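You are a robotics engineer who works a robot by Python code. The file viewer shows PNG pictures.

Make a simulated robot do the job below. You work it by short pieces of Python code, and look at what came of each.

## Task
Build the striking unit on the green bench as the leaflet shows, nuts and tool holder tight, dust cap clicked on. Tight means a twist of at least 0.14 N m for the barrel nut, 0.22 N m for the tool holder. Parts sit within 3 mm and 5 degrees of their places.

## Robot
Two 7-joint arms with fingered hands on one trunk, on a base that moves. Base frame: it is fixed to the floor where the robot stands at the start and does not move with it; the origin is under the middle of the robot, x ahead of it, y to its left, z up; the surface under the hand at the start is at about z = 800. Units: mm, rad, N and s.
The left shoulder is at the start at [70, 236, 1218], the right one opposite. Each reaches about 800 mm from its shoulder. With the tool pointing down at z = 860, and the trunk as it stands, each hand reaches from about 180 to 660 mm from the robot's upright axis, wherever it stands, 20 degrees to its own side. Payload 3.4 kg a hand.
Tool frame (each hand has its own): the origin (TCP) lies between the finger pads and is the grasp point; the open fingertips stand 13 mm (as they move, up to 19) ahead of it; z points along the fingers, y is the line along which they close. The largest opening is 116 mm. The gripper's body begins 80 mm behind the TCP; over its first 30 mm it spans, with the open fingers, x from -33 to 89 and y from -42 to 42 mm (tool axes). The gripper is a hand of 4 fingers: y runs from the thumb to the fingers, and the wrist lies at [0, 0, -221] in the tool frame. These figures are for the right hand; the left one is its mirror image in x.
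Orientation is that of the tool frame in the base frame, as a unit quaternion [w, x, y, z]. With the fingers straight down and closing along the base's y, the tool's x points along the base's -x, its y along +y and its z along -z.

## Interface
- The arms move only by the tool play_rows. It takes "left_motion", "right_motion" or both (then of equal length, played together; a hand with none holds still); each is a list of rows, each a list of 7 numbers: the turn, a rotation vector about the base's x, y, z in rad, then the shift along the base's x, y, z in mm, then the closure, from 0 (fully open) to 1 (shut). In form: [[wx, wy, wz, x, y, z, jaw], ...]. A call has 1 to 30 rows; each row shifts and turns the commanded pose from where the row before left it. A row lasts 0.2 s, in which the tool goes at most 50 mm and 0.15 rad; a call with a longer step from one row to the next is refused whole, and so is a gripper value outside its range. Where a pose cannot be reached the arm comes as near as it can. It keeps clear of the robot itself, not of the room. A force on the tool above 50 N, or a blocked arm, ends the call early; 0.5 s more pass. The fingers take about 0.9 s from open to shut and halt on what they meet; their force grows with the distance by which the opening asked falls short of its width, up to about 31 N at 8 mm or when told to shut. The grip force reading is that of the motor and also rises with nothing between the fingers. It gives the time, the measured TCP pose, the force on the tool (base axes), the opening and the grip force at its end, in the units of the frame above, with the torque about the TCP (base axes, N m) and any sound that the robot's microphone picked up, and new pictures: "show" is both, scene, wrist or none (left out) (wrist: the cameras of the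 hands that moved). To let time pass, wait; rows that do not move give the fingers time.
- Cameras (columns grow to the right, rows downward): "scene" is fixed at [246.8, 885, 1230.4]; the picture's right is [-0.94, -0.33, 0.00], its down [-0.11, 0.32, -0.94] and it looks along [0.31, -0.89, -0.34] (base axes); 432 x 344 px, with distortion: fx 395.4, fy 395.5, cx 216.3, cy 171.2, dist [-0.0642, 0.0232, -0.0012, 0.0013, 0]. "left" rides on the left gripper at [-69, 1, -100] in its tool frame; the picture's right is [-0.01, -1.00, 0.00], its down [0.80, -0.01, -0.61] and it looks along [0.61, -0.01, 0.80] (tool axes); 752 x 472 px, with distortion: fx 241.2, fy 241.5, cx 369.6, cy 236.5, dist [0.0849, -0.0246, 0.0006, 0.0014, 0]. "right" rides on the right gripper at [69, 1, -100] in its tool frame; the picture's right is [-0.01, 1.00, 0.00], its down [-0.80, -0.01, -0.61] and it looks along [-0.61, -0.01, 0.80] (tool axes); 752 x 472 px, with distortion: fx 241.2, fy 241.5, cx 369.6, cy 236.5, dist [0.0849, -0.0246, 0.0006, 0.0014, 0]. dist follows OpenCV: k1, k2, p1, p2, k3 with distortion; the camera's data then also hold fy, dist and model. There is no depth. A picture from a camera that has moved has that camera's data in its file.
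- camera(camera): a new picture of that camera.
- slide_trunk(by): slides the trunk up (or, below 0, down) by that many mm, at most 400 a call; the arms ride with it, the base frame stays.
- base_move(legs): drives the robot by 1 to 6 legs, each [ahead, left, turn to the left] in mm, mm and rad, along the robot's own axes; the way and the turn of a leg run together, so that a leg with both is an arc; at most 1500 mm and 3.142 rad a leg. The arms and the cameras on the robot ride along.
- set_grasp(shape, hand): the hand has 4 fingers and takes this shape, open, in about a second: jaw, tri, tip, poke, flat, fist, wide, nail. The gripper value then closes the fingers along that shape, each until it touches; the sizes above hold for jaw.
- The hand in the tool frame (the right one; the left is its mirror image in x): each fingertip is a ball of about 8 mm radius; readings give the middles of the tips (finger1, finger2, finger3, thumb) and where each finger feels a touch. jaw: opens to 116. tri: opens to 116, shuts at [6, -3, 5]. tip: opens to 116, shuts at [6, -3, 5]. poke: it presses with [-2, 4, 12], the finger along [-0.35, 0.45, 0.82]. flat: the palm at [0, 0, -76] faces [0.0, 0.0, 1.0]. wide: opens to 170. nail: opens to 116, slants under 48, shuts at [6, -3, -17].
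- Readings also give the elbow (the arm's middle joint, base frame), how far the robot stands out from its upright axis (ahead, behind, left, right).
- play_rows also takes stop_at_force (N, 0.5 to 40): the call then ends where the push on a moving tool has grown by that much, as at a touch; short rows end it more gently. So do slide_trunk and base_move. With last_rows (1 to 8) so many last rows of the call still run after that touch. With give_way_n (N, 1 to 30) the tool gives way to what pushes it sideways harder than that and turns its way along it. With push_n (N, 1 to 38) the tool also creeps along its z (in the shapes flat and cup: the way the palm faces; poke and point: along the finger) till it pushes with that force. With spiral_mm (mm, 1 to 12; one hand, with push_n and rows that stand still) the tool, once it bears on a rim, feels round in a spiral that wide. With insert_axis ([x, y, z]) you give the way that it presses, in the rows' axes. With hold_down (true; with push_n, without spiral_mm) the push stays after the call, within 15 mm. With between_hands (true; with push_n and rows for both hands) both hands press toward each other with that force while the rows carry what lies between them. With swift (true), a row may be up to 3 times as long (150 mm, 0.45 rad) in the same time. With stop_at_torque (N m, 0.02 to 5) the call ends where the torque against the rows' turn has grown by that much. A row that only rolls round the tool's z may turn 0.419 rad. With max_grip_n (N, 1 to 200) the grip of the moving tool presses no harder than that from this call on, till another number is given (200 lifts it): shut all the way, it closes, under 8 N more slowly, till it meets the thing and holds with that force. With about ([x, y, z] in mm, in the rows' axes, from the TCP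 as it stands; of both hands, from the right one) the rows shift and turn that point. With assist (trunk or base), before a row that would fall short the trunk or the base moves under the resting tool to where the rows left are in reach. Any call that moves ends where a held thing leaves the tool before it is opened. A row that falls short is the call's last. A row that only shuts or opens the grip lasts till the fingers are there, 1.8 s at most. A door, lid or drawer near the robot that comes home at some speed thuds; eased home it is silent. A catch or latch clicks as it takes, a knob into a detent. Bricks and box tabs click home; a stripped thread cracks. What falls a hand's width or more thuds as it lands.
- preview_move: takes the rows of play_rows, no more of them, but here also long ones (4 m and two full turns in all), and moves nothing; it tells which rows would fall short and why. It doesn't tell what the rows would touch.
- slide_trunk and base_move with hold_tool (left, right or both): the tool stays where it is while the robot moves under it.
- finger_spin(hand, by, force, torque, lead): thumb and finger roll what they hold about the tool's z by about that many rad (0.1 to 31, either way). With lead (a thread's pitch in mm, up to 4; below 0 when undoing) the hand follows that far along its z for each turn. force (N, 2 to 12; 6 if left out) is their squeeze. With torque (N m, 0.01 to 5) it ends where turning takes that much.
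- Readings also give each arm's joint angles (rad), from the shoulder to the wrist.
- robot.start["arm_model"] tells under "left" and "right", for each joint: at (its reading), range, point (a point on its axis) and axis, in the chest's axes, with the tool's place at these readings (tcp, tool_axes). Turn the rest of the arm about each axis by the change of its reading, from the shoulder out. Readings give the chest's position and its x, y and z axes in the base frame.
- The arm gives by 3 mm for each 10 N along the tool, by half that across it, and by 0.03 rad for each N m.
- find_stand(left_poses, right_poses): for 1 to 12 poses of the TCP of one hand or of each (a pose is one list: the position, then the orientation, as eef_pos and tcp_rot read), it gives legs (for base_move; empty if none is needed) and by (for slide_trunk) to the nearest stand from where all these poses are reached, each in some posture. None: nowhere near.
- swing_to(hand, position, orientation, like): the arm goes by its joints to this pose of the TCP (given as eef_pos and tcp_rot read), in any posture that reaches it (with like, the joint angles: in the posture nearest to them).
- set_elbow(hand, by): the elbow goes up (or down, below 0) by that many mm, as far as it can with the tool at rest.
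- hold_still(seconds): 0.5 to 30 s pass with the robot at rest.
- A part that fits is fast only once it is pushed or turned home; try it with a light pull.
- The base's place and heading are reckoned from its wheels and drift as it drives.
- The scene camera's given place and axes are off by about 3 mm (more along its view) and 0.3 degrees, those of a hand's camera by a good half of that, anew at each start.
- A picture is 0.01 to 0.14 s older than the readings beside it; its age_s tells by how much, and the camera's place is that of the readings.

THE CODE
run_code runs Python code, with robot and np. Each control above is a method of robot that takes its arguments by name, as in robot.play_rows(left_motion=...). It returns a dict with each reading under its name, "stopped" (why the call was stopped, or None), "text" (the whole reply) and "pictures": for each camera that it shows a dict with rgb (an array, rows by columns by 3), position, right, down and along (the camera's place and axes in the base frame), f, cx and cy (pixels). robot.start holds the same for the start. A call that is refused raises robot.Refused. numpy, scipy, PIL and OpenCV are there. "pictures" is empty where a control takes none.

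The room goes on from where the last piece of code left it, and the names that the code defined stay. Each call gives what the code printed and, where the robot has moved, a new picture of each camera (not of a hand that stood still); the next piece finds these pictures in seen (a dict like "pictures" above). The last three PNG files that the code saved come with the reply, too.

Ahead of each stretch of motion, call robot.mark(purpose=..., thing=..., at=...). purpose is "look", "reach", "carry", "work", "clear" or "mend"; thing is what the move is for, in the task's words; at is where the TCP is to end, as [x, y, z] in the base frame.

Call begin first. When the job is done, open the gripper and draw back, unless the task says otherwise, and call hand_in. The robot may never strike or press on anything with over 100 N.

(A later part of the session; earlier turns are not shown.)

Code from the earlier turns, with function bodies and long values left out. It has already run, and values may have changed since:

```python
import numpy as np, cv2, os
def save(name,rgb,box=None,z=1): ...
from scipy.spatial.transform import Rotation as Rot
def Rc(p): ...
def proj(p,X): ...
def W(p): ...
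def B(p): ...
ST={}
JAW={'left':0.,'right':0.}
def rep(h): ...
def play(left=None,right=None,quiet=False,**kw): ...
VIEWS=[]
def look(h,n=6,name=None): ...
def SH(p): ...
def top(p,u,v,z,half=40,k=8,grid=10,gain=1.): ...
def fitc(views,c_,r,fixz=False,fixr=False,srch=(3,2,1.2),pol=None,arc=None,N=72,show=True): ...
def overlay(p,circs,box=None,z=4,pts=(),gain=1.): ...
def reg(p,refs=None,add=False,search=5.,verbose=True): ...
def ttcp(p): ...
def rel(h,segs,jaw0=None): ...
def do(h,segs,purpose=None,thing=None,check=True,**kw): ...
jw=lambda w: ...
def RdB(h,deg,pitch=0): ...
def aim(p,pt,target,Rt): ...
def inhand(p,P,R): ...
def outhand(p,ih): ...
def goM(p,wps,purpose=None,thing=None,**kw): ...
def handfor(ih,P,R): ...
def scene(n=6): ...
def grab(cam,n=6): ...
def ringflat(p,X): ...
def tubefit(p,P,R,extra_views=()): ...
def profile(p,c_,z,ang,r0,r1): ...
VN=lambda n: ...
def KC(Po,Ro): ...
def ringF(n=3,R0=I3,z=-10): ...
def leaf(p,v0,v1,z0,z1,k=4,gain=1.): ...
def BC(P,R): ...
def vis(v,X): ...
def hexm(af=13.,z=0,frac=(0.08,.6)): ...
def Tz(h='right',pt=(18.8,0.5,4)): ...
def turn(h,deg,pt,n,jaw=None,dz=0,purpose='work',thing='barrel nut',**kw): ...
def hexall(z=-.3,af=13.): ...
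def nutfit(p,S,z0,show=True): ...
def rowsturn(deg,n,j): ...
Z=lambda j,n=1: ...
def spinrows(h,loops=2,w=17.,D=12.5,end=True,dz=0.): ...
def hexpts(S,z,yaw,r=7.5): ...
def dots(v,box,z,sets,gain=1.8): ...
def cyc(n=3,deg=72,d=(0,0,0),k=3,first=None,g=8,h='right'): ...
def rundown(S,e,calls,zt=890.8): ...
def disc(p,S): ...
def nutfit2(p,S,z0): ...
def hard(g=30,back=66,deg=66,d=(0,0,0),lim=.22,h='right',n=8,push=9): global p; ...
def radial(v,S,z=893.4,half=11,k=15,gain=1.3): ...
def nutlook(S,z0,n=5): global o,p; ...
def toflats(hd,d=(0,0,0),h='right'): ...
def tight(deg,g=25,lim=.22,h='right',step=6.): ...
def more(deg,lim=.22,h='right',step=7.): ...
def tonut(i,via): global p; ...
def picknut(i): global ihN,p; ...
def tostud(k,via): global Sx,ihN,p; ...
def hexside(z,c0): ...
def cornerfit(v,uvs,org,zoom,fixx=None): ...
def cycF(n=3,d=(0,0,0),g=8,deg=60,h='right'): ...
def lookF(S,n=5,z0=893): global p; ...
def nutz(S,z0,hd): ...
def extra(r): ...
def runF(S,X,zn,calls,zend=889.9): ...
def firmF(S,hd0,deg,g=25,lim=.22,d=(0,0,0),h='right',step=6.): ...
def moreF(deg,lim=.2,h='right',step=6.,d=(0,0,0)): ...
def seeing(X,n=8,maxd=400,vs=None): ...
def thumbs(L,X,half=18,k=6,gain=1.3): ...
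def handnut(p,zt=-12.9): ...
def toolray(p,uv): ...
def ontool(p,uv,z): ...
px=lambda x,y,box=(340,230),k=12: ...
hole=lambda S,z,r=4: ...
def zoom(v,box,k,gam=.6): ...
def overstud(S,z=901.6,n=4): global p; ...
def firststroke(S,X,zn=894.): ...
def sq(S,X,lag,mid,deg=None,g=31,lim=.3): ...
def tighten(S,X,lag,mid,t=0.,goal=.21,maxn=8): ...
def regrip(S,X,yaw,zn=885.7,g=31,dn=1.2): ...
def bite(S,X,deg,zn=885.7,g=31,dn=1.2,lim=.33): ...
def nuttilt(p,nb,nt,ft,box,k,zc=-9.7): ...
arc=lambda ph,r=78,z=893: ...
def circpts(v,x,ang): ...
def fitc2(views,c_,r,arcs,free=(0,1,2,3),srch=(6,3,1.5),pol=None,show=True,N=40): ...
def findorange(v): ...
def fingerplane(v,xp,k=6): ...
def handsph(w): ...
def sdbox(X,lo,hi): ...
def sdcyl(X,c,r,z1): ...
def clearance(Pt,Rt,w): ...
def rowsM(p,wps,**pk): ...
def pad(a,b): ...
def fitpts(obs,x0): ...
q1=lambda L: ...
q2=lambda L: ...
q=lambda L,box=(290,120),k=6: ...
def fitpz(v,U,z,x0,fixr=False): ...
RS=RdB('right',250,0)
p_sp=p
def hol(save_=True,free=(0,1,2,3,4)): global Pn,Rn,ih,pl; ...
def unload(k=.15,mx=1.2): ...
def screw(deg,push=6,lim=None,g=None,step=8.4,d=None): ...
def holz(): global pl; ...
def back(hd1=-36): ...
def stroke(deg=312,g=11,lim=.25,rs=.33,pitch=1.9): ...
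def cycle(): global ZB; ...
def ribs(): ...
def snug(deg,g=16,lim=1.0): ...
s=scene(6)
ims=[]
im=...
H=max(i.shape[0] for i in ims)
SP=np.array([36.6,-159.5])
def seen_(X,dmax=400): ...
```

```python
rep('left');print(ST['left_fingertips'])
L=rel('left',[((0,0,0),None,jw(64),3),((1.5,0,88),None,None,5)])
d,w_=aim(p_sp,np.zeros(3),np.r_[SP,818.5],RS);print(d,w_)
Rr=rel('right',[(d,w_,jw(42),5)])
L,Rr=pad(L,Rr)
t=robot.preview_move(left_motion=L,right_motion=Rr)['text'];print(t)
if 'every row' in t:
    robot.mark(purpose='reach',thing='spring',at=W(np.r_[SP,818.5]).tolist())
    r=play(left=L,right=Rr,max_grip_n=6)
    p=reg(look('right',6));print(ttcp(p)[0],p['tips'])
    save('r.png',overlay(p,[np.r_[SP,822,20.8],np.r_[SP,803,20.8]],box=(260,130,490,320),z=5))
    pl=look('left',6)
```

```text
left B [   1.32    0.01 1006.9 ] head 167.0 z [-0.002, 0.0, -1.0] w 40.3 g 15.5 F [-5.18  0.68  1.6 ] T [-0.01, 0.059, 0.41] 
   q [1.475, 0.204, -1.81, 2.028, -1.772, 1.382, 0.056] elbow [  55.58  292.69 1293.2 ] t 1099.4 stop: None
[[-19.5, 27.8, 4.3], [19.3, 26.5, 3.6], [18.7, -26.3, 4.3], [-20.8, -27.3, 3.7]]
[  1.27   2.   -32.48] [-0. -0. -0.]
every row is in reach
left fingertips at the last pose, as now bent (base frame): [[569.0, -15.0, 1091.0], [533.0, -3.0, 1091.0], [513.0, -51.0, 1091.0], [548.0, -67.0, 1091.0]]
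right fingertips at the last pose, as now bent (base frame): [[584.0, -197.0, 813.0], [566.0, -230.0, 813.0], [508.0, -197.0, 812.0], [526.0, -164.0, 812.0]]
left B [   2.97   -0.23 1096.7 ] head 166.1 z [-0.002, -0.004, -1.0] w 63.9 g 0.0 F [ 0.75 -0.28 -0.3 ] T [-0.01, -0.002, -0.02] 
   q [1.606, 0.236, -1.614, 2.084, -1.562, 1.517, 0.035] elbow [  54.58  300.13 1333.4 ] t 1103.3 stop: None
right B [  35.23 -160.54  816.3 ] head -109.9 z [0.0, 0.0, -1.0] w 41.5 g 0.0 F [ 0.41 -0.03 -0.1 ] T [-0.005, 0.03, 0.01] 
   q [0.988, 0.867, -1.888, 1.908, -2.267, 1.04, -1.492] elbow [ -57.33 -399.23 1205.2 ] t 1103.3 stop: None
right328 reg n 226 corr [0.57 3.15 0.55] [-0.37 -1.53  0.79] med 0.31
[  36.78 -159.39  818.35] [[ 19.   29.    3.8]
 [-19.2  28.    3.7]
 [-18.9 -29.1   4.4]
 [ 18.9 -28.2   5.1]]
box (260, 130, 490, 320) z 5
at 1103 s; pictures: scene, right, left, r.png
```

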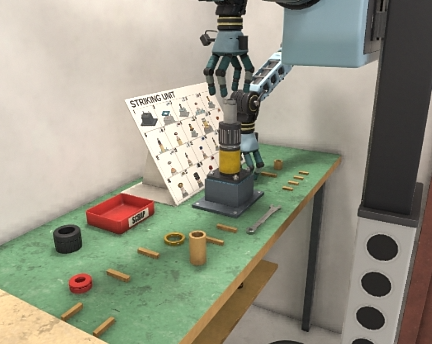

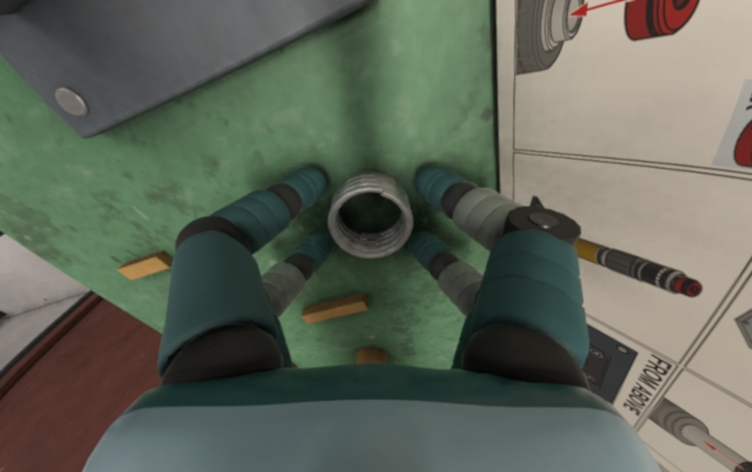

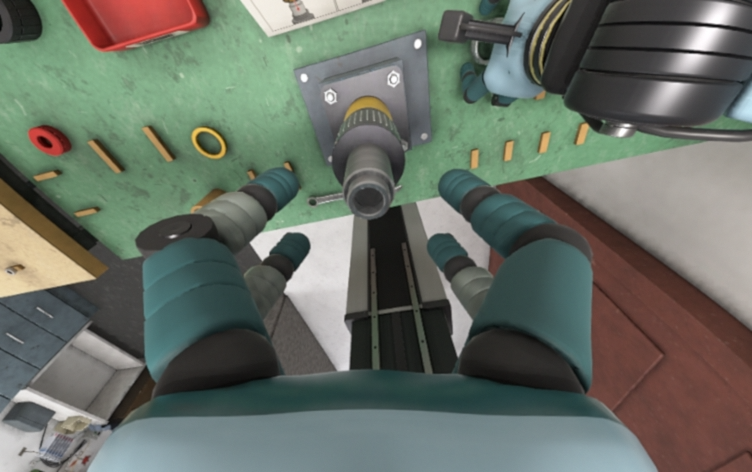

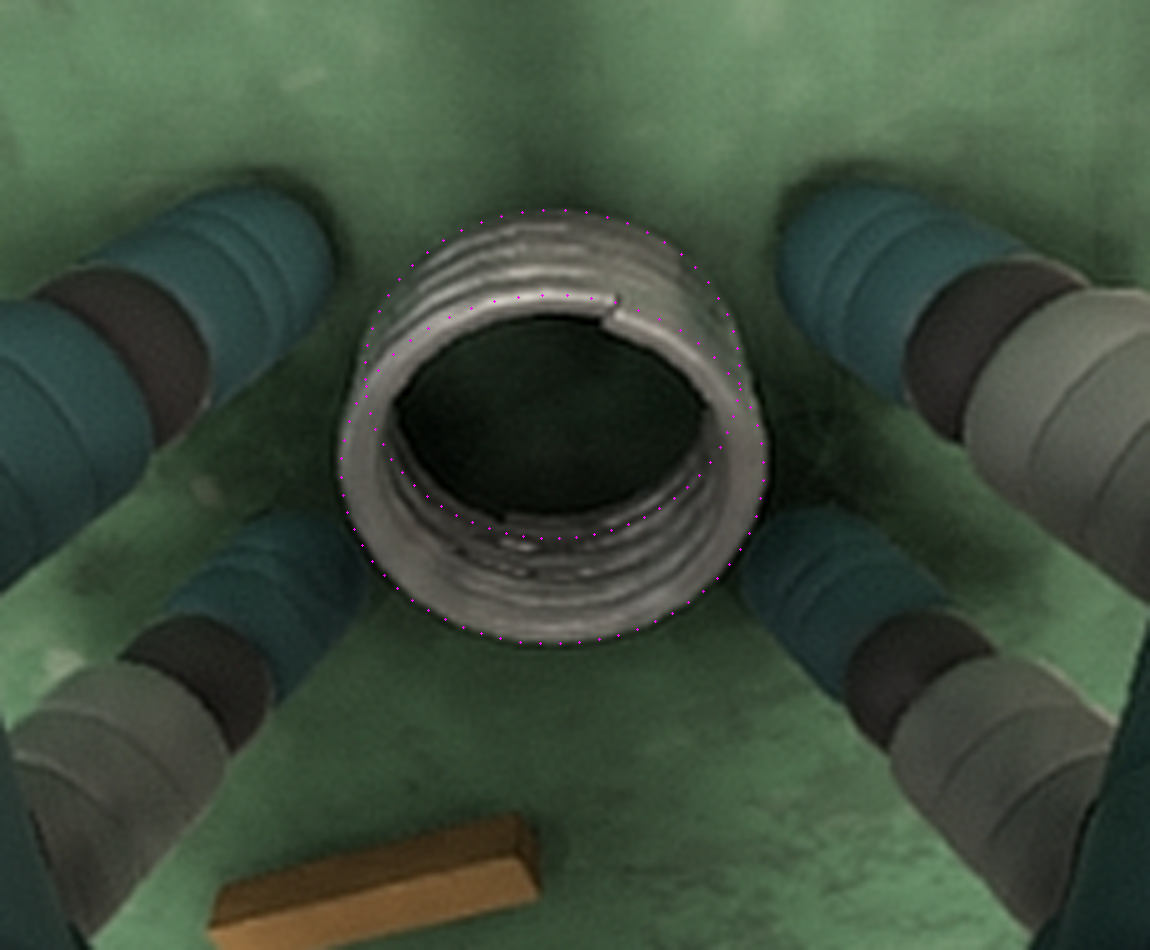

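```python
pl=reg(pl);print(ttcp(pl)[0]);p_top=pl
x=fitc([pl],(3.6,1.,1073.5),12,fixz=True,srch=(4,2,1.2))
x2=fitc([pl],(11.4,245.7,811),22.5,fixz=True,srch=(3,2,1.2))
save('a.png',overlay(pl,[np.r_[3.6,1,1073.5,12],np.r_[3.6,1,1063.5,16],np.r_[3.6,1,1015.7,27.8]],box=(320,110,420,230),z=9))
save('b.png',overlay(pl,[np.r_[11.4,245.7,811,22.5],np.r_[11.4,245.7,811,16.5]]))
```

```text
left329 reg n 1267 corr [ 0.78  0.68 -0.45] [ 0.97 -0.5  -0.87] med 0.22
[   5.15    1.35 1096.88]
c [   3.84    1.25 1073.5 ] dia 24.02 n 71 med 0.29
c [ 11.25 246.19 811.  ] dia 44.96 n 72 med 0.10
box (320, 110, 420, 230) z 9
box (166, 101, 250, 182) z 10
at 1103 s; pictures: a.png, b.png
```

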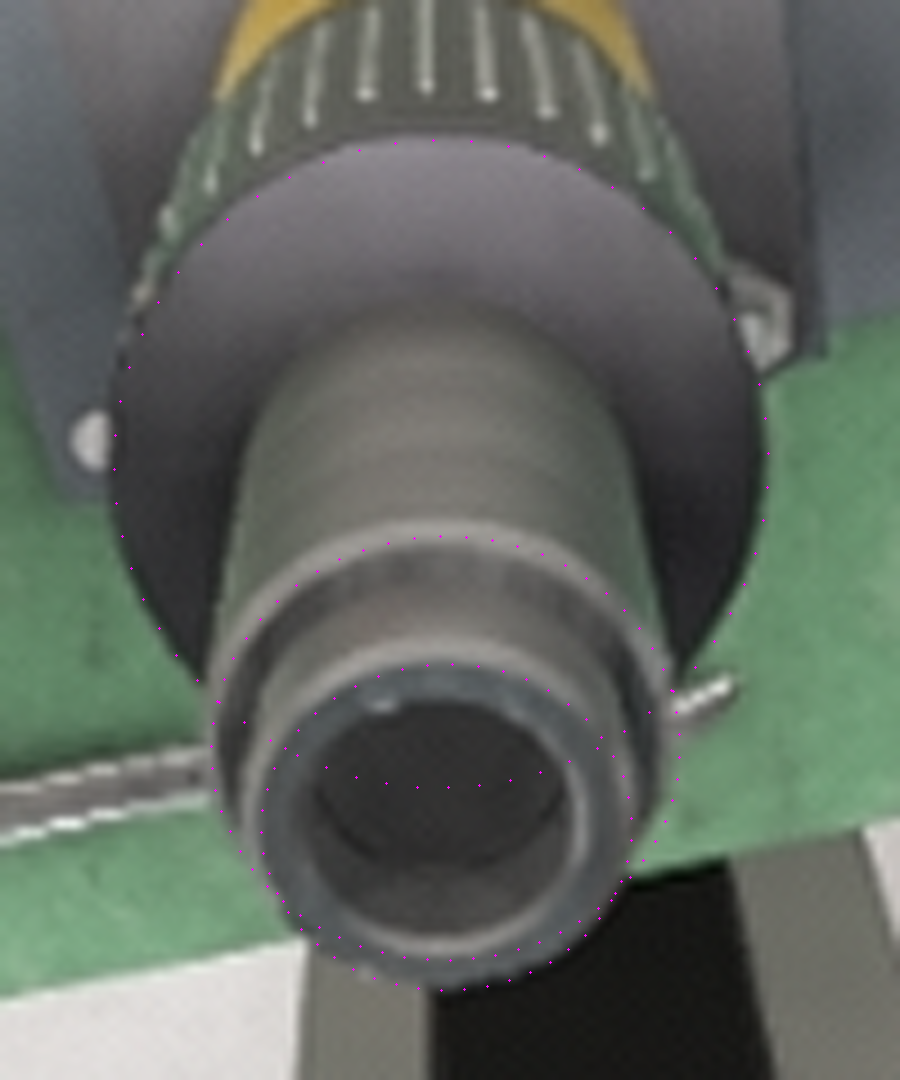

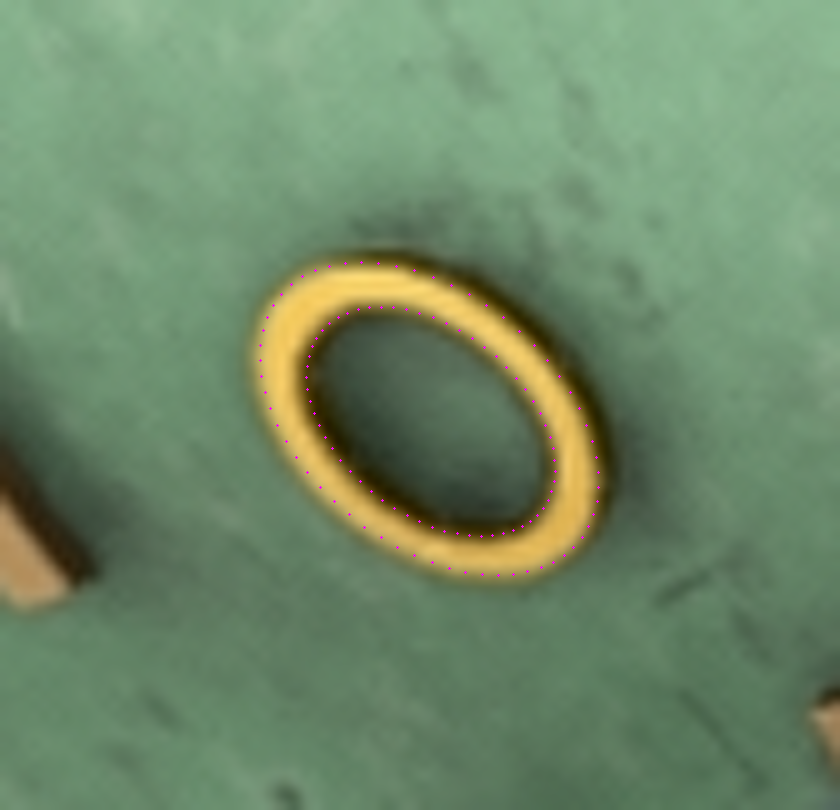

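```python
BR=np.array([11.3,246.0]);AX=np.array([3.8,1.3])
RL=RdB('left',167,0)
L=rowsM(pl,[((15,60,1094),RL,jw(60)),((22,165,1010),RL,jw(56)),((14,235,900),RL,jw(52)),((*BR,848),RL,jw(50))],step=40)
Rr=Z(1.,9)
L,Rr=pad(L,Rr);print(len(L))
t=robot.preview_move(left_motion=L,right_motion=Rr)['text'];print(t)
if 'every row' in t:
    robot.mark(purpose='reach',thing='spring (right hand) and brass ball cage (left hand)',at=W(np.r_[SP,818.5]).tolist())
    r=play(left=L,right=Rr,max_grip_n=6)
    p=reg(look('right',6));print(ttcp(p)[0],p['tips'])
    save('r.png',overlay(p,[np.r_[SP,822,20.8],np.r_[SP,803,20.8]],box=(260,130,490,320),z=5))
    pl=reg(look('left',6));print(ttcp(pl)[0])
```

```text
11
every row is in reach
left fingertips at the last pose, as now bent (base frame): [[619.0, 237.0, 842.0], [584.0, 251.0, 842.0], [553.0, 175.0, 842.0], [587.0, 162.0, 842.0]]
right fingertips at the last pose, as now bent (base frame): [[581.0, -195.0, 813.0], [562.0, -228.0, 813.0], [511.0, -199.0, 813.0], [530.0, -166.0, 812.0]]
left B [ 10.4  244.99 846.1 ] head 167.3 z [-0.002, 0.002, -1.0] w 50.4 g 0.1 F [-0.01  1.32  0.3 ] T [0.002, -0.01, 0.01] 
   q [1.182, 0.991, -2.089, 2.082, -2.269, 1.004, -0.433] elbow [ -63.44  482.86 1245.4 ] t 1107.1 stop: None
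right B [  35.05 -158.84  816.7 ] head -109.9 z [0.0, 0.0, -1.0] w 24.8 g 6.0 F [ 0.38 -0.45  0.7 ] T [0.016, -0.038, 0.02] 
   q [0.988, 0.866, -1.888, 1.902, -2.267, 1.037, -1.494] elbow [ -57.33 -399.23 1205.2 ] t 1107.1 stop: None
  > right_touch: [[13.9, 16.0, 3.6], [-15.7, 15.8, 3.6], [-16.0, -15.2, 3.3], [15.3, -13.7, 4.2]]
right330 reg n 207 corr [0.56 3.35 1.2 ] [-2.42 -0.36 -1.17] med 0.35
[  36.66 -158.21  818.54] [[ 19.3  19.1   3.3]
 [-19.   21.3   4.6]
 [-19.3 -19.6   4.5]
 [ 18.6 -17.2   4. ]]
box (260, 130, 490, 320) z 5
left331 reg n 564 corr [ 0.33  0.94 -0.19] [ 0.37 -1.76  0.73] med 0.26
[ 11.04 245.57 847.82]
at 1107 s; pictures: scene, right, left, r.png
```

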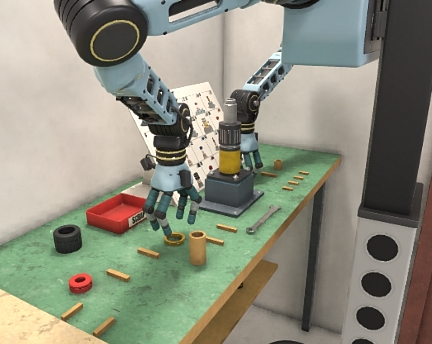

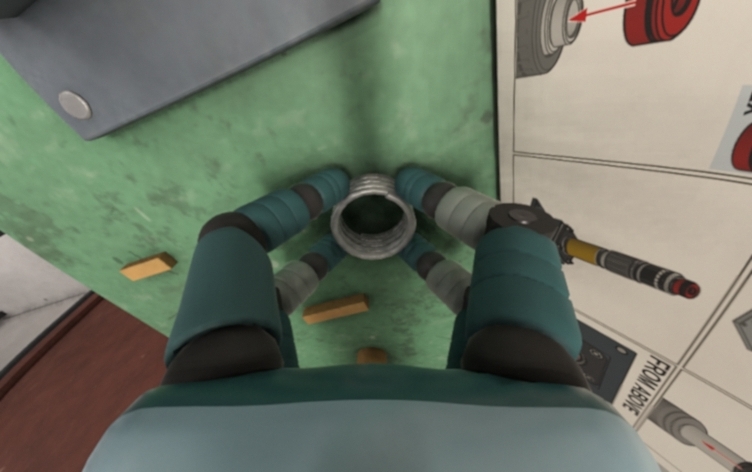

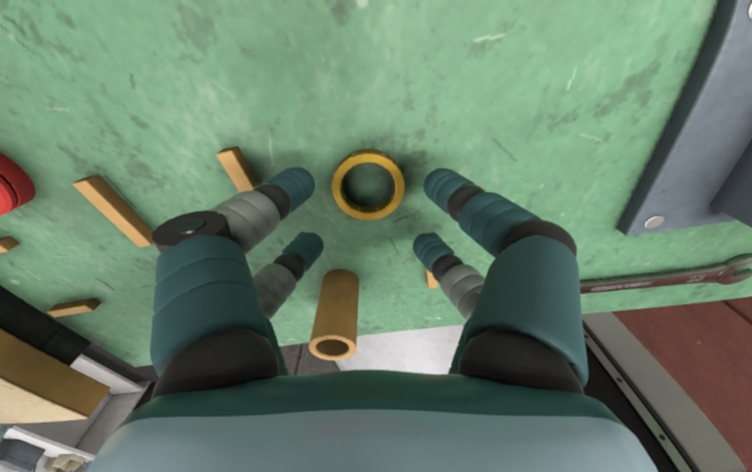

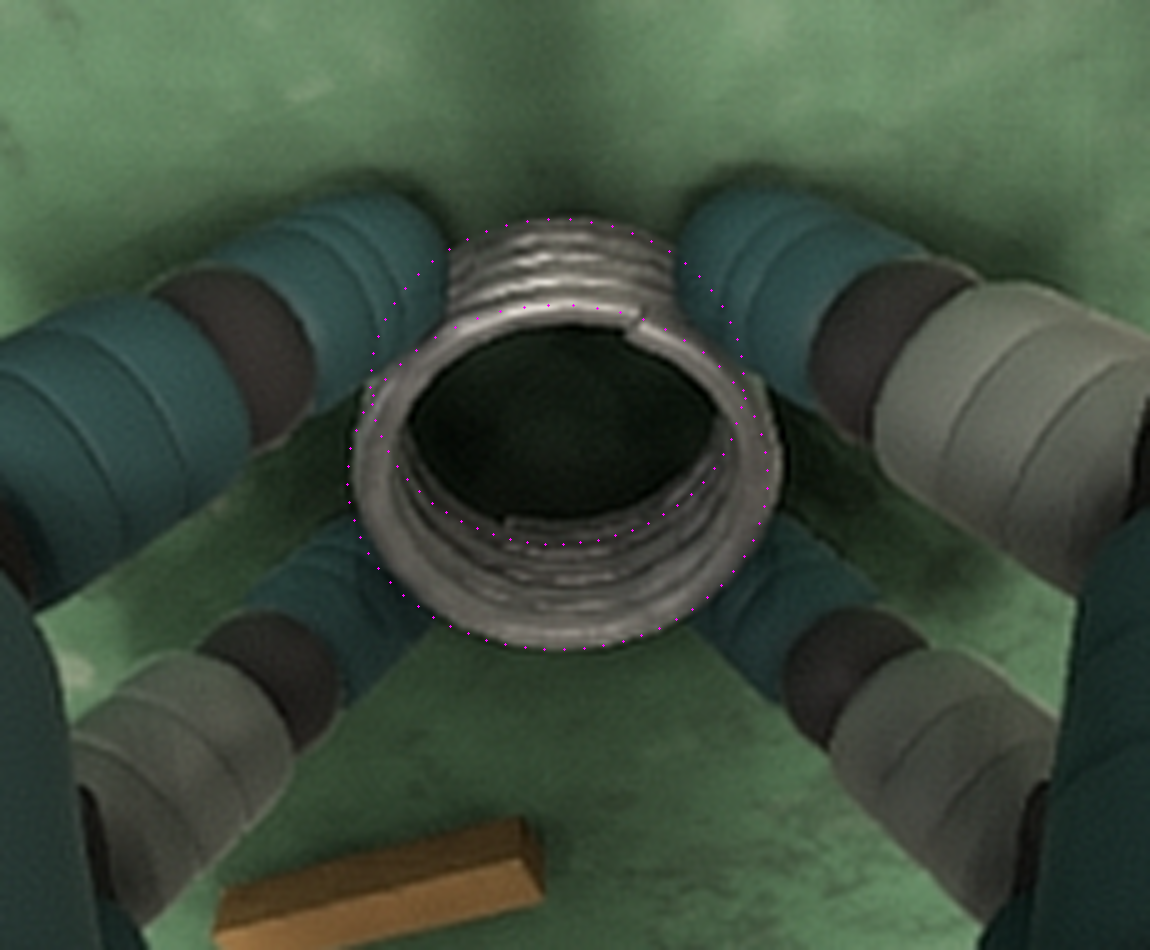

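```python
p_spg=p;pl_br=pl
x=fitc([p],(36.9,-159.7,821.5),20.8,fixz=True,srch=(3,2,1.2),arc=(0,110))
IH=inhand(p,np.r_[x[:2],803.],Rot.identity());print(IH[0])
Pt,Rt=handfor(IH,np.r_[AX,1083.],Rot.identity());print(Pt)
P0=ttcp(p)[0]
r=goM(p,[(P0+[0,0,25],RS),(P0+[0,3,100],RS),((34,-132,1020),RS),((24,-72,1096),RS),(Pt,Rt)],'carry','spring',pk=dict(step=28))
p=reg(look('right',6));print(ttcp(p)[0],p['tips'])
Ps,Rs=outhand(p,IH);print(Ps,Rs.as_rotvec())
save('r.png',overlay(p,[np.r_[Ps+[0,0,18.5],20.8],np.r_[Ps,17.5],np.r_[AX,1073.5,12],np.r_[AX,1063,16],np.r_[AX,1015.7,27.8]],box=(280,110,470,300),z=5.5))
```

```text
c [  37.56 -159.42  821.5 ] dia 42.39 n 72 med 0.31
[-0.86  1.27 15.54]
[   2.9     2.52 1098.54]
right B [   1.62   -1.26 1097.8 ] head -109.9 z [0.0, 0.0, -1.0] w 24.5 g 6.4 F [-0.41  0.03 -1.1 ] T [-0.003, 0.02, 0.02] 
   q [1.477, 0.464, -1.504, 2.269, -1.621, 1.641, -0.993] elbow [  41.68 -302.83 1301.4 ] t 1111.4 stop: None
  > right_touch: [[13.9, 14.7, 4.3], [-14.8, 16.0, 3.3], [-13.7, -15.7, 4.2], [14.2, -13.5, 4.0]]
right332 reg n 634 corr [ 1.13  2.57 -0.24] [-0.18  0.75 -0.27] med 0.37
[   3.33    0.12 1098.42] [[ 19.3  19.1   3.3]
 [-19.   21.3   4.6]
 [-19.3 -19.6   4.5]
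 [ 18.6 -17.2   4. ]]
[   4.22   -1.12 1082.89] [-0.  0. -0.]
box (280, 110, 470, 300) z 5.5
at 1111 s; pictures: scene, right, r.png
```

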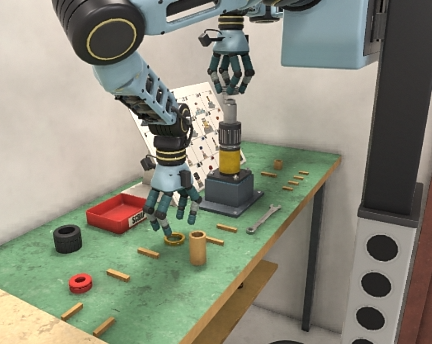

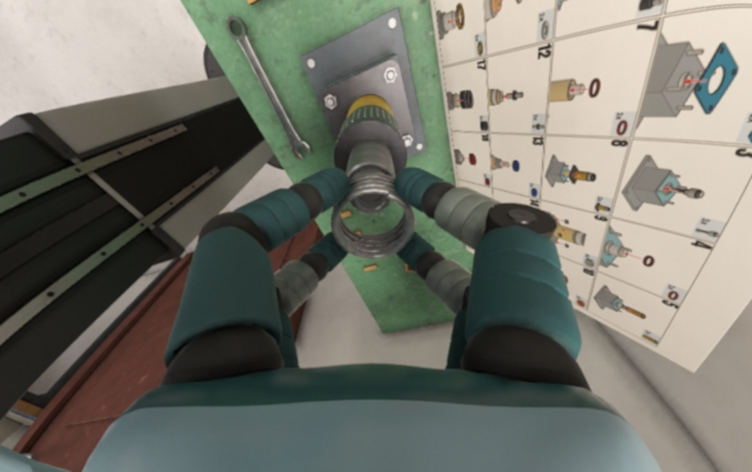

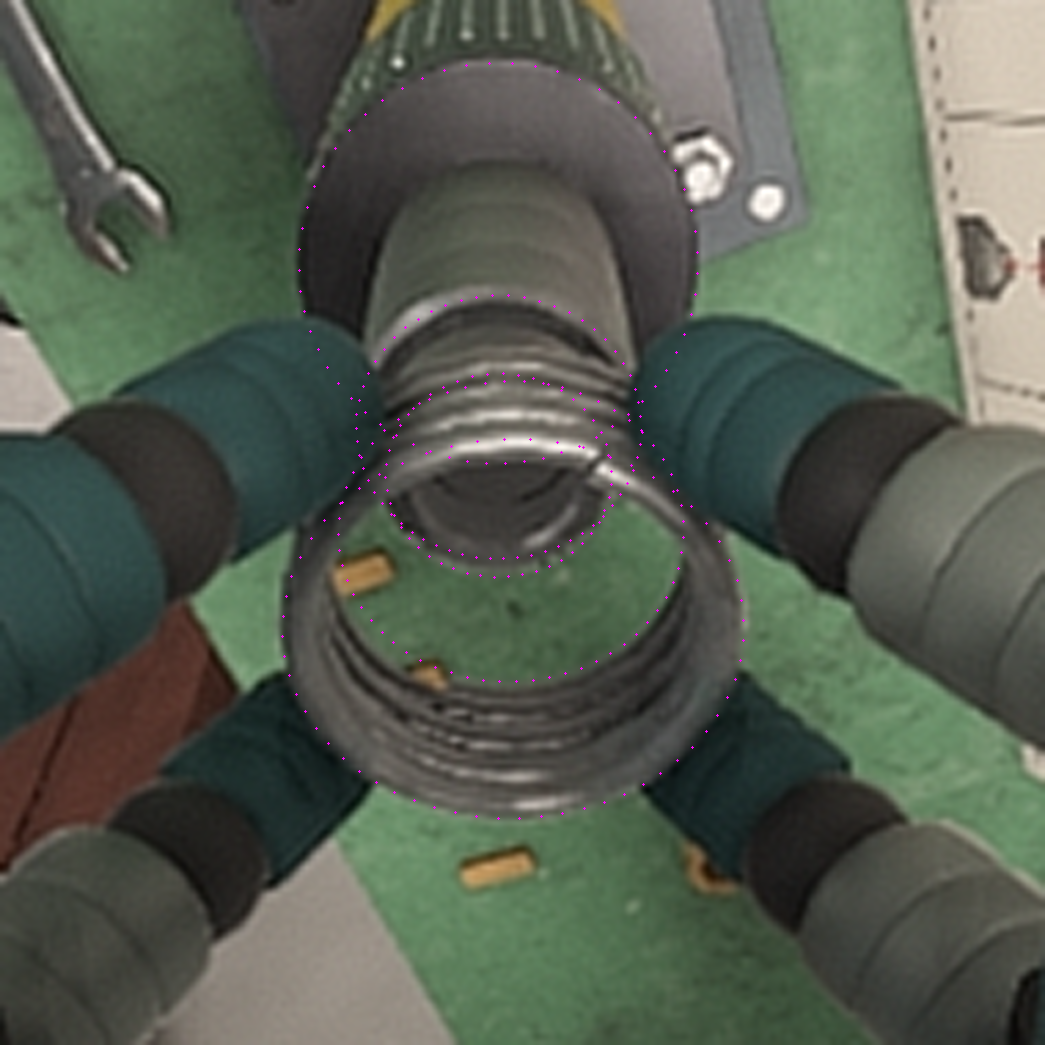

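```python
p_hi=p
d=np.r_[AX,1066.5]-Ps;print(d)
r=do('right',[(d,None,None,3)],'carry','spring')
p=reg(look('right',6));print(ttcp(p)[0])
Ps,Rs=outhand(p,IH);print(Ps,Rs.as_rotvec())
save('r.png',overlay(p,[np.r_[Ps+[0,0,18.5],20.8],np.r_[Ps,17.5],np.r_[AX,1073.5,12],np.r_[AX,1063,16],np.r_[AX,1015.7,27.8]],box=(280,110,470,300),z=5.5))
```

```text
[ -0.42   2.42 -16.39]
right B [   1.73    4.33 1080.3 ] head -109.9 z [0.0, 0.0, -1.0] w 24.5 g 6.4 F [-0.3  -0.66 -0.1 ] T [-0.033, 0.015, 0.0] 
   q [1.449, 0.449, -1.546, 2.258, -1.676, 1.616, -0.988] elbow [  40.25 -301.54 1289.6 ] t 1112.4 stop: None
  > right_touch: [[14.2, 14.8, 4.3], [-14.9, 16.7, 3.3], [-15.0, -16.8, 4.5], [15.0, -12.6, 4.5]]
right333 reg n 626 corr [ 0.74  2.99 -1.05] [-1.28  0.99 -1.16] med 0.4
[   2.21    3.76 1081.28]
[   3.09    2.5  1065.75] [-0.  0.  0.]
box (280, 110, 470, 300) z 5.5
at 1112 s; pictures: scene, right, r.png
```

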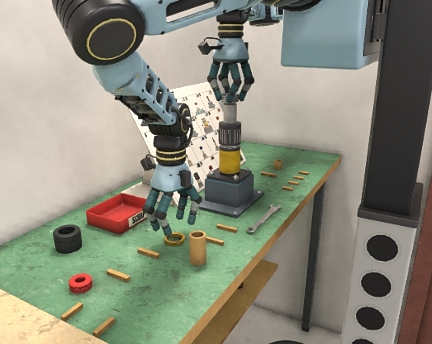

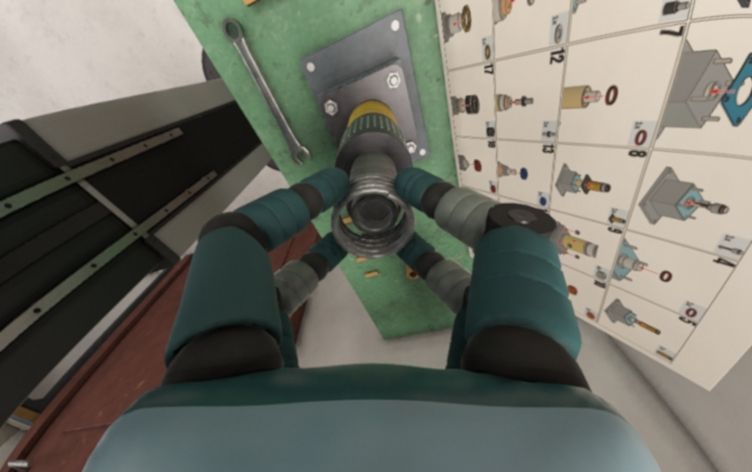

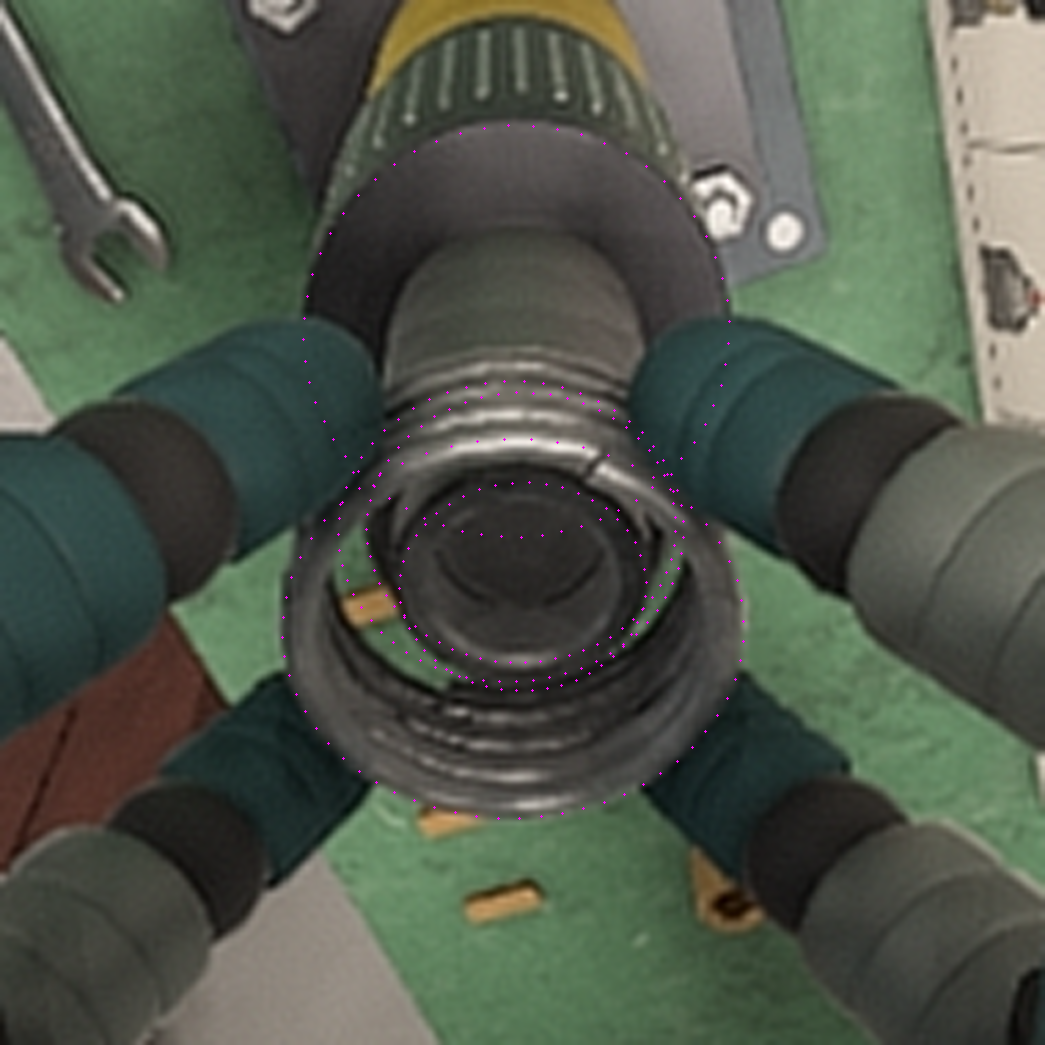

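```python
r=do('right',[((.4,-.8,-9),None,None,3),((0,0,-39.5),None,None,8)],'carry','spring',stop_at_force=3)
p=reg(look('right',6));print(ttcp(p)[0],p['tips'])
Ps,Rs=outhand(p,IH);print(Ps,Rs.as_rotvec())
save('r.png',overlay(p,[np.r_[Ps+[0,0,18.5],20.8],np.r_[AX,1073.5,12],np.r_[AX,1015.7,27.8]],box=(260,130,490,400),z=4))
s=scene(6);save('s.png',s['rgb'],box=(190,60,270,180),z=8)
```

```text
right B [   0.15    2.86 1031.4 ] head -109.9 z [0.0, 0.0, -1.0] w 24.0 g 6.0 F [-0.05  0.3  -0.7 ] T [0.02, 0.003, 0.01] 
   q [1.374, 0.454, -1.655, 2.232, -1.815, 1.545, -1.005] elbow [  35.28 -302.75 1267.6 ] t 1115.1 stop: None
  > right_touch: [[13.9, 15.1, 4.6], [-15.6, 16.1, 3.8], [-14.1, -15.8, 4.2], [14.7, -12.9, 4.0]]
right334 reg n 522 corr [-0.06  3.19 -0.83] [-2.39  0.22  0.5 ] med 0.39
[   2.03    2.86 1033.68] [[ 20.3  17.9   4.4]
 [-19.1  19.9   3.2]
 [-19.3 -19.6   4.5]
 [ 19.1 -17.6   3.5]]
[   2.92    1.6  1018.14] [-0.  0.  0.]
box (260, 130, 490, 400) z 4
at 1115 s; pictures: scene, right, r.png, s.png
```

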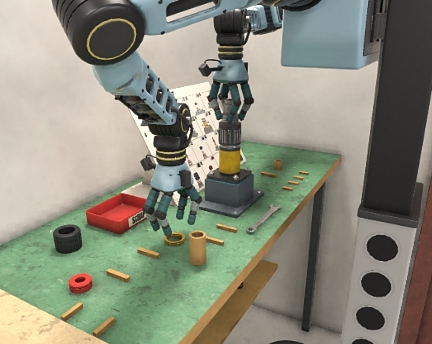

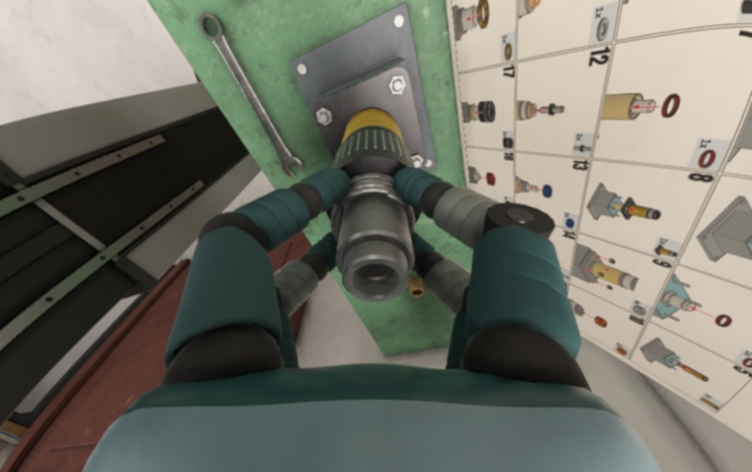

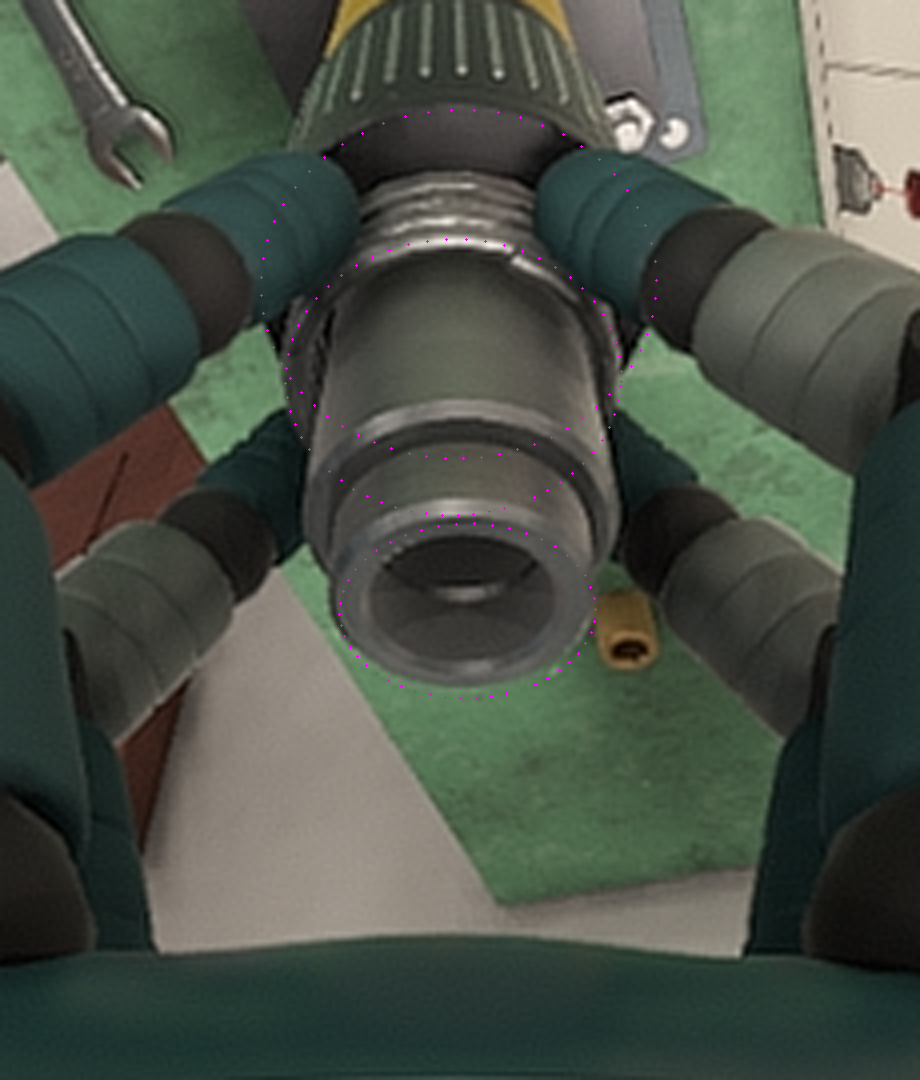

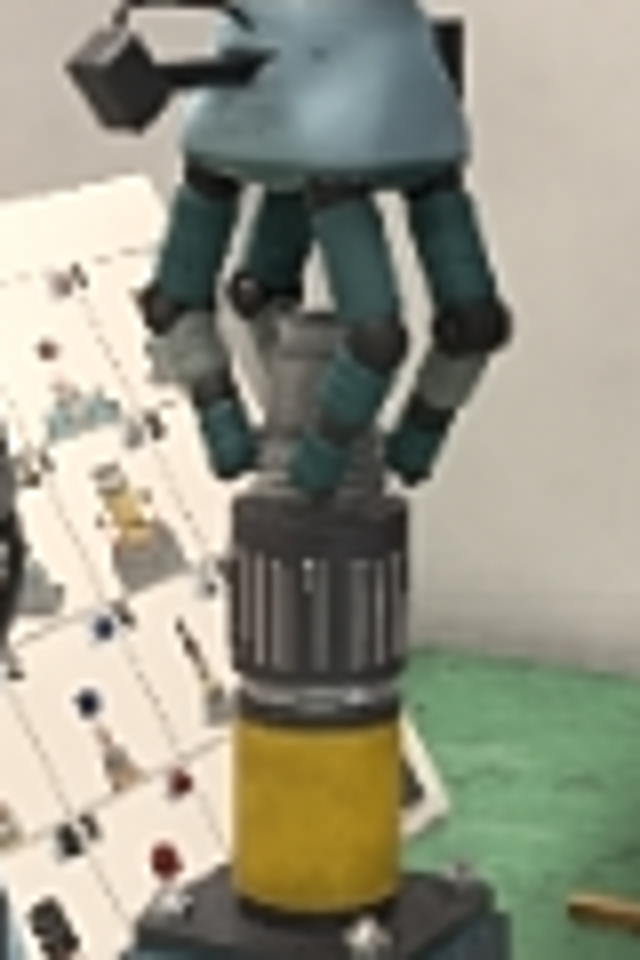

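```python
x=fitc([pl_br,p_top],(11.3,246,811),22.5,srch=(3,2,1.2))
x=fitc([pl_br],(11.3,246,811),22.5,fixz=True,srch=(3,2,1.2),arc=(0,100))
xi=fitc([pl_br],(11.3,246,811),16.7,fixz=True,srch=(2,1.5,1.2))
save('a.png',overlay(pl_br,[np.r_[x[:2],811,x[3]],np.r_[x[:2],811,xi[3]],np.r_[x[:2],803,x[3]]],box=(320,135,420,235),z=9))
save('b.png',zoom(pl_br,(320,135,420,235),9,gam=.7))
ims=[leaf(p_hi,-130,95,804,880,k=5),leaf(p,-130,95,804,880,k=5)]
save('c.png',np.vstack(ims))
```

```text
c [ 11.33 245.85 811.51] dia 44.75 n 144 med 0.10
c [ 11.1 245.9 811. ] dia 44.92 n 72 med 0.10
c [ 11.53 245.97 811.  ] dia 34.13 n 72 med 0.19
box (320, 135, 420, 235) z 9
at 1115 s; pictures: a.png, b.png, c.png
```

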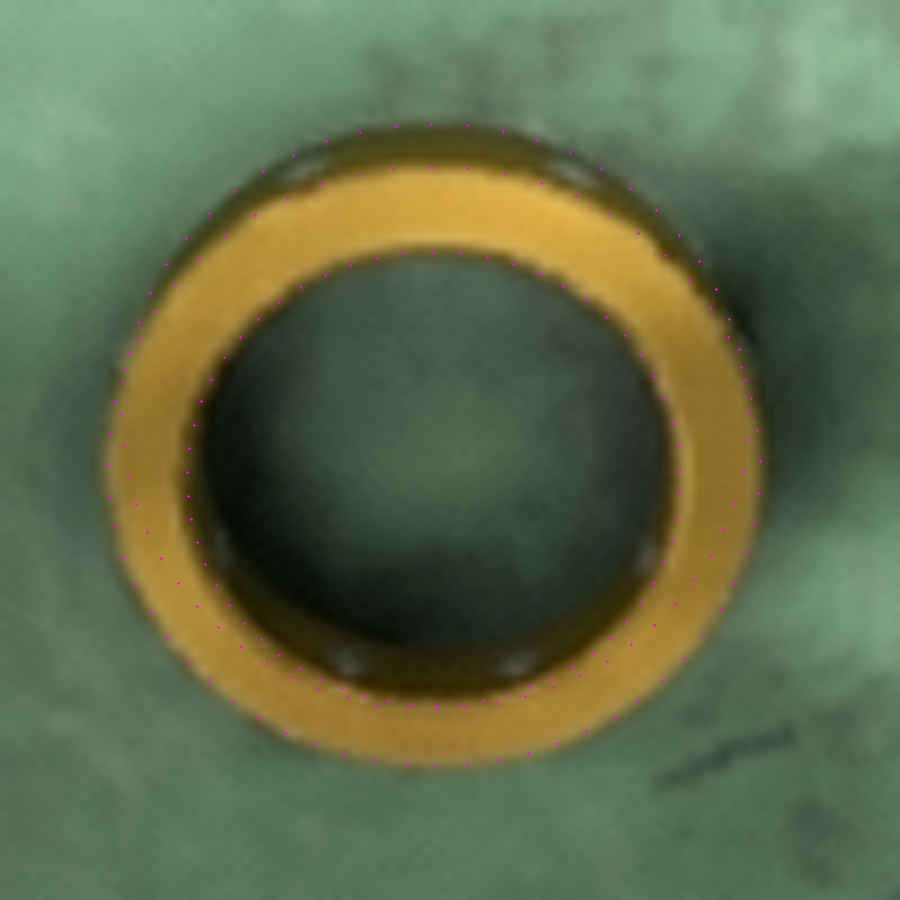

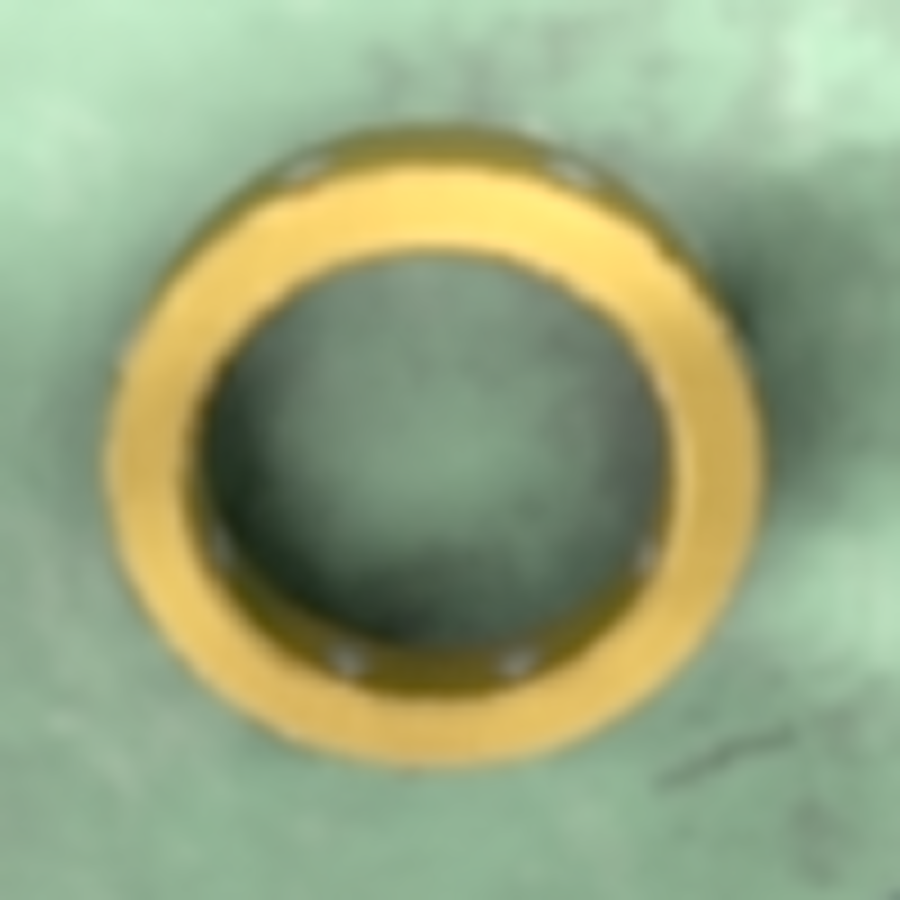

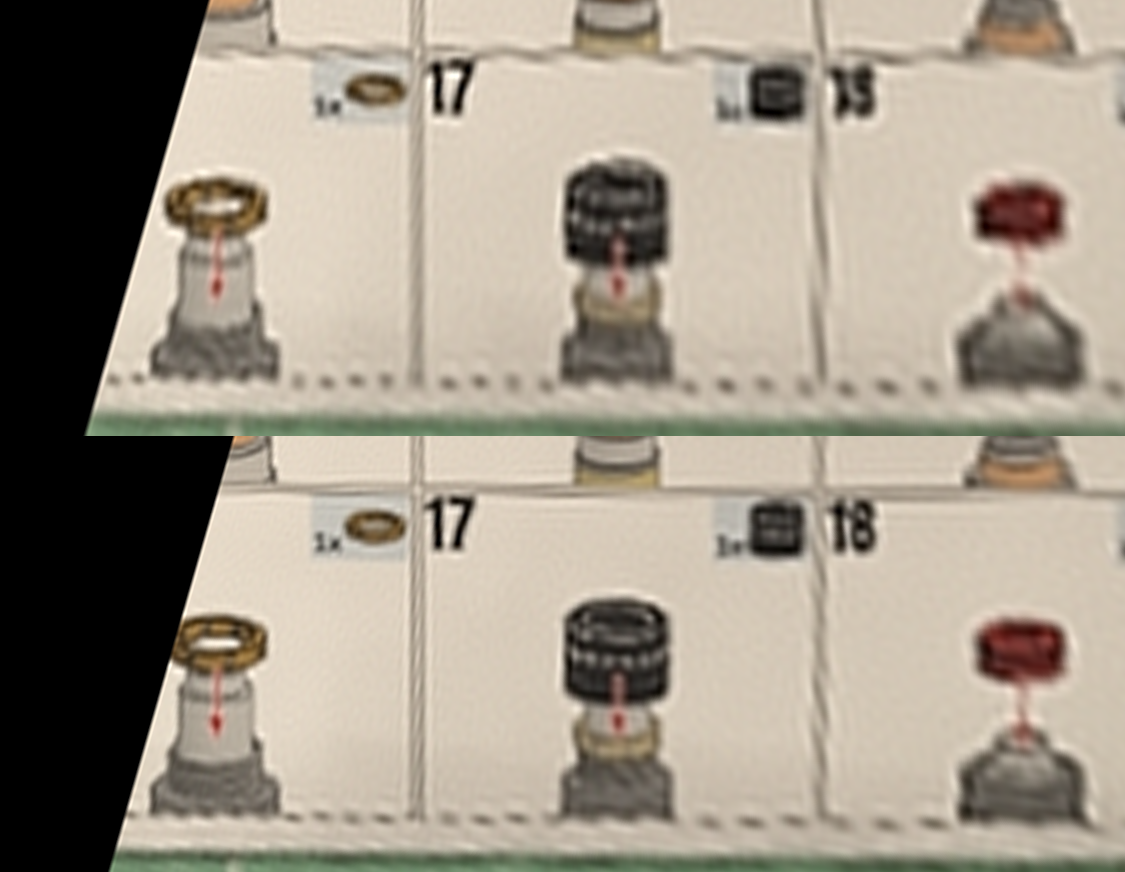

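```python
BR=np.array([11.3,245.9])
Rr=rel('right',[((0,0,-1.8),None,None,1),((0,0,0),None,jw(44),3),((1.5,-1,68),None,None,4)])
d,w_=aim(pl_br,np.zeros(3),np.r_[BR,819.],RL);print(d,w_)
L=Z(JAW['left'],3)+rel('left',[(d,w_,jw(45),5)])
L,Rr=pad(L,Rr)
t=robot.preview_move(left_motion=L,right_motion=Rr)['text'];print(t)
if 'every row' in t:
    robot.mark(purpose='clear',thing='spring (right hand); left hand reaches for the brass ball cage',at=W(np.r_[AX,1100]).tolist())
    r=play(left=L,right=Rr)
    p=reg(look('right',6));print(ttcp(p)[0])
    save('r.png',overlay(p,[np.r_[AX,1034.5,20.8],np.r_[AX,1015.7,20.8],np.r_[AX,1073.5,12],np.r_[AX,1015.7,27.8]],box=(320,110,430,230),z=8))
    pl=reg(look('left',6));print(ttcp(pl)[0],pl['tips'])
    save('l.png',overlay(pl,[np.r_[BR,811.3,22.4],np.r_[BR,803,22.4]],box=(260,130,490,320),z=5))
```

```text
[  0.26   0.33 -28.82] [-0.  0. -0.]
every row is in reach
left fingertips at the last pose, as now bent (base frame): [[616.0, 230.0, 813.0], [581.0, 244.0, 813.0], [556.0, 183.0, 813.0], [590.0, 168.0, 813.0]]
right fingertips at the last pose, as now bent (base frame): [[565.0, -25.0, 1095.0], [548.0, -59.0, 1095.0], [513.0, -40.0, 1095.0], [533.0, -7.0, 1095.0]]
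left B [  9.35 245.22 817.7 ] head 167.3 z [-0.004, 0.0, -1.0] w 44.9 g 0.2 F [-0.2  -0.03  0.3 ] T [-0.002, 0.01, 0.03] 
   q [1.157, 0.927, -2.133, 1.993, -2.295, 0.935, -0.405] elbow [ -52.7   468.39 1235.6 ] t 1117.8 stop: None
right B [   1.24    2.33 1097.8 ] head -109.9 z [0.0, 0.0, -1.0] w 44.3 g 0.1 F [ 0.15 -0.28 -0.7 ] T [-0.005, 0.03, 0.01] 
   q [1.482, 0.456, -1.517, 2.26, -1.625, 1.63, -0.991] elbow [  44.29 -300.79 1303.8 ] t 1117.8 stop: None
right335 reg n 787 corr [ 1.2   2.57 -0.59] [-1.93 -0.35 -0.83] med 0.4
[   4.02    2.33 1098.2 ]
box (320, 110, 430, 230) z 8
left336 reg n 519 corr [ 0.12  0.14 -0.07] [ 0.14 -2.28 -2.05] med 0.23
[ 11.15 246.09 819.97] [[-19.5  31.1   5.3]
 [ 19.1  31.3   5.1]
 [ 20.  -30.9   5. ]
 [-17.8 -31.1   4.7]]
box (260, 130, 490, 320) z 5
at 1118 s; pictures: scene, right, left, r.png, l.png
```

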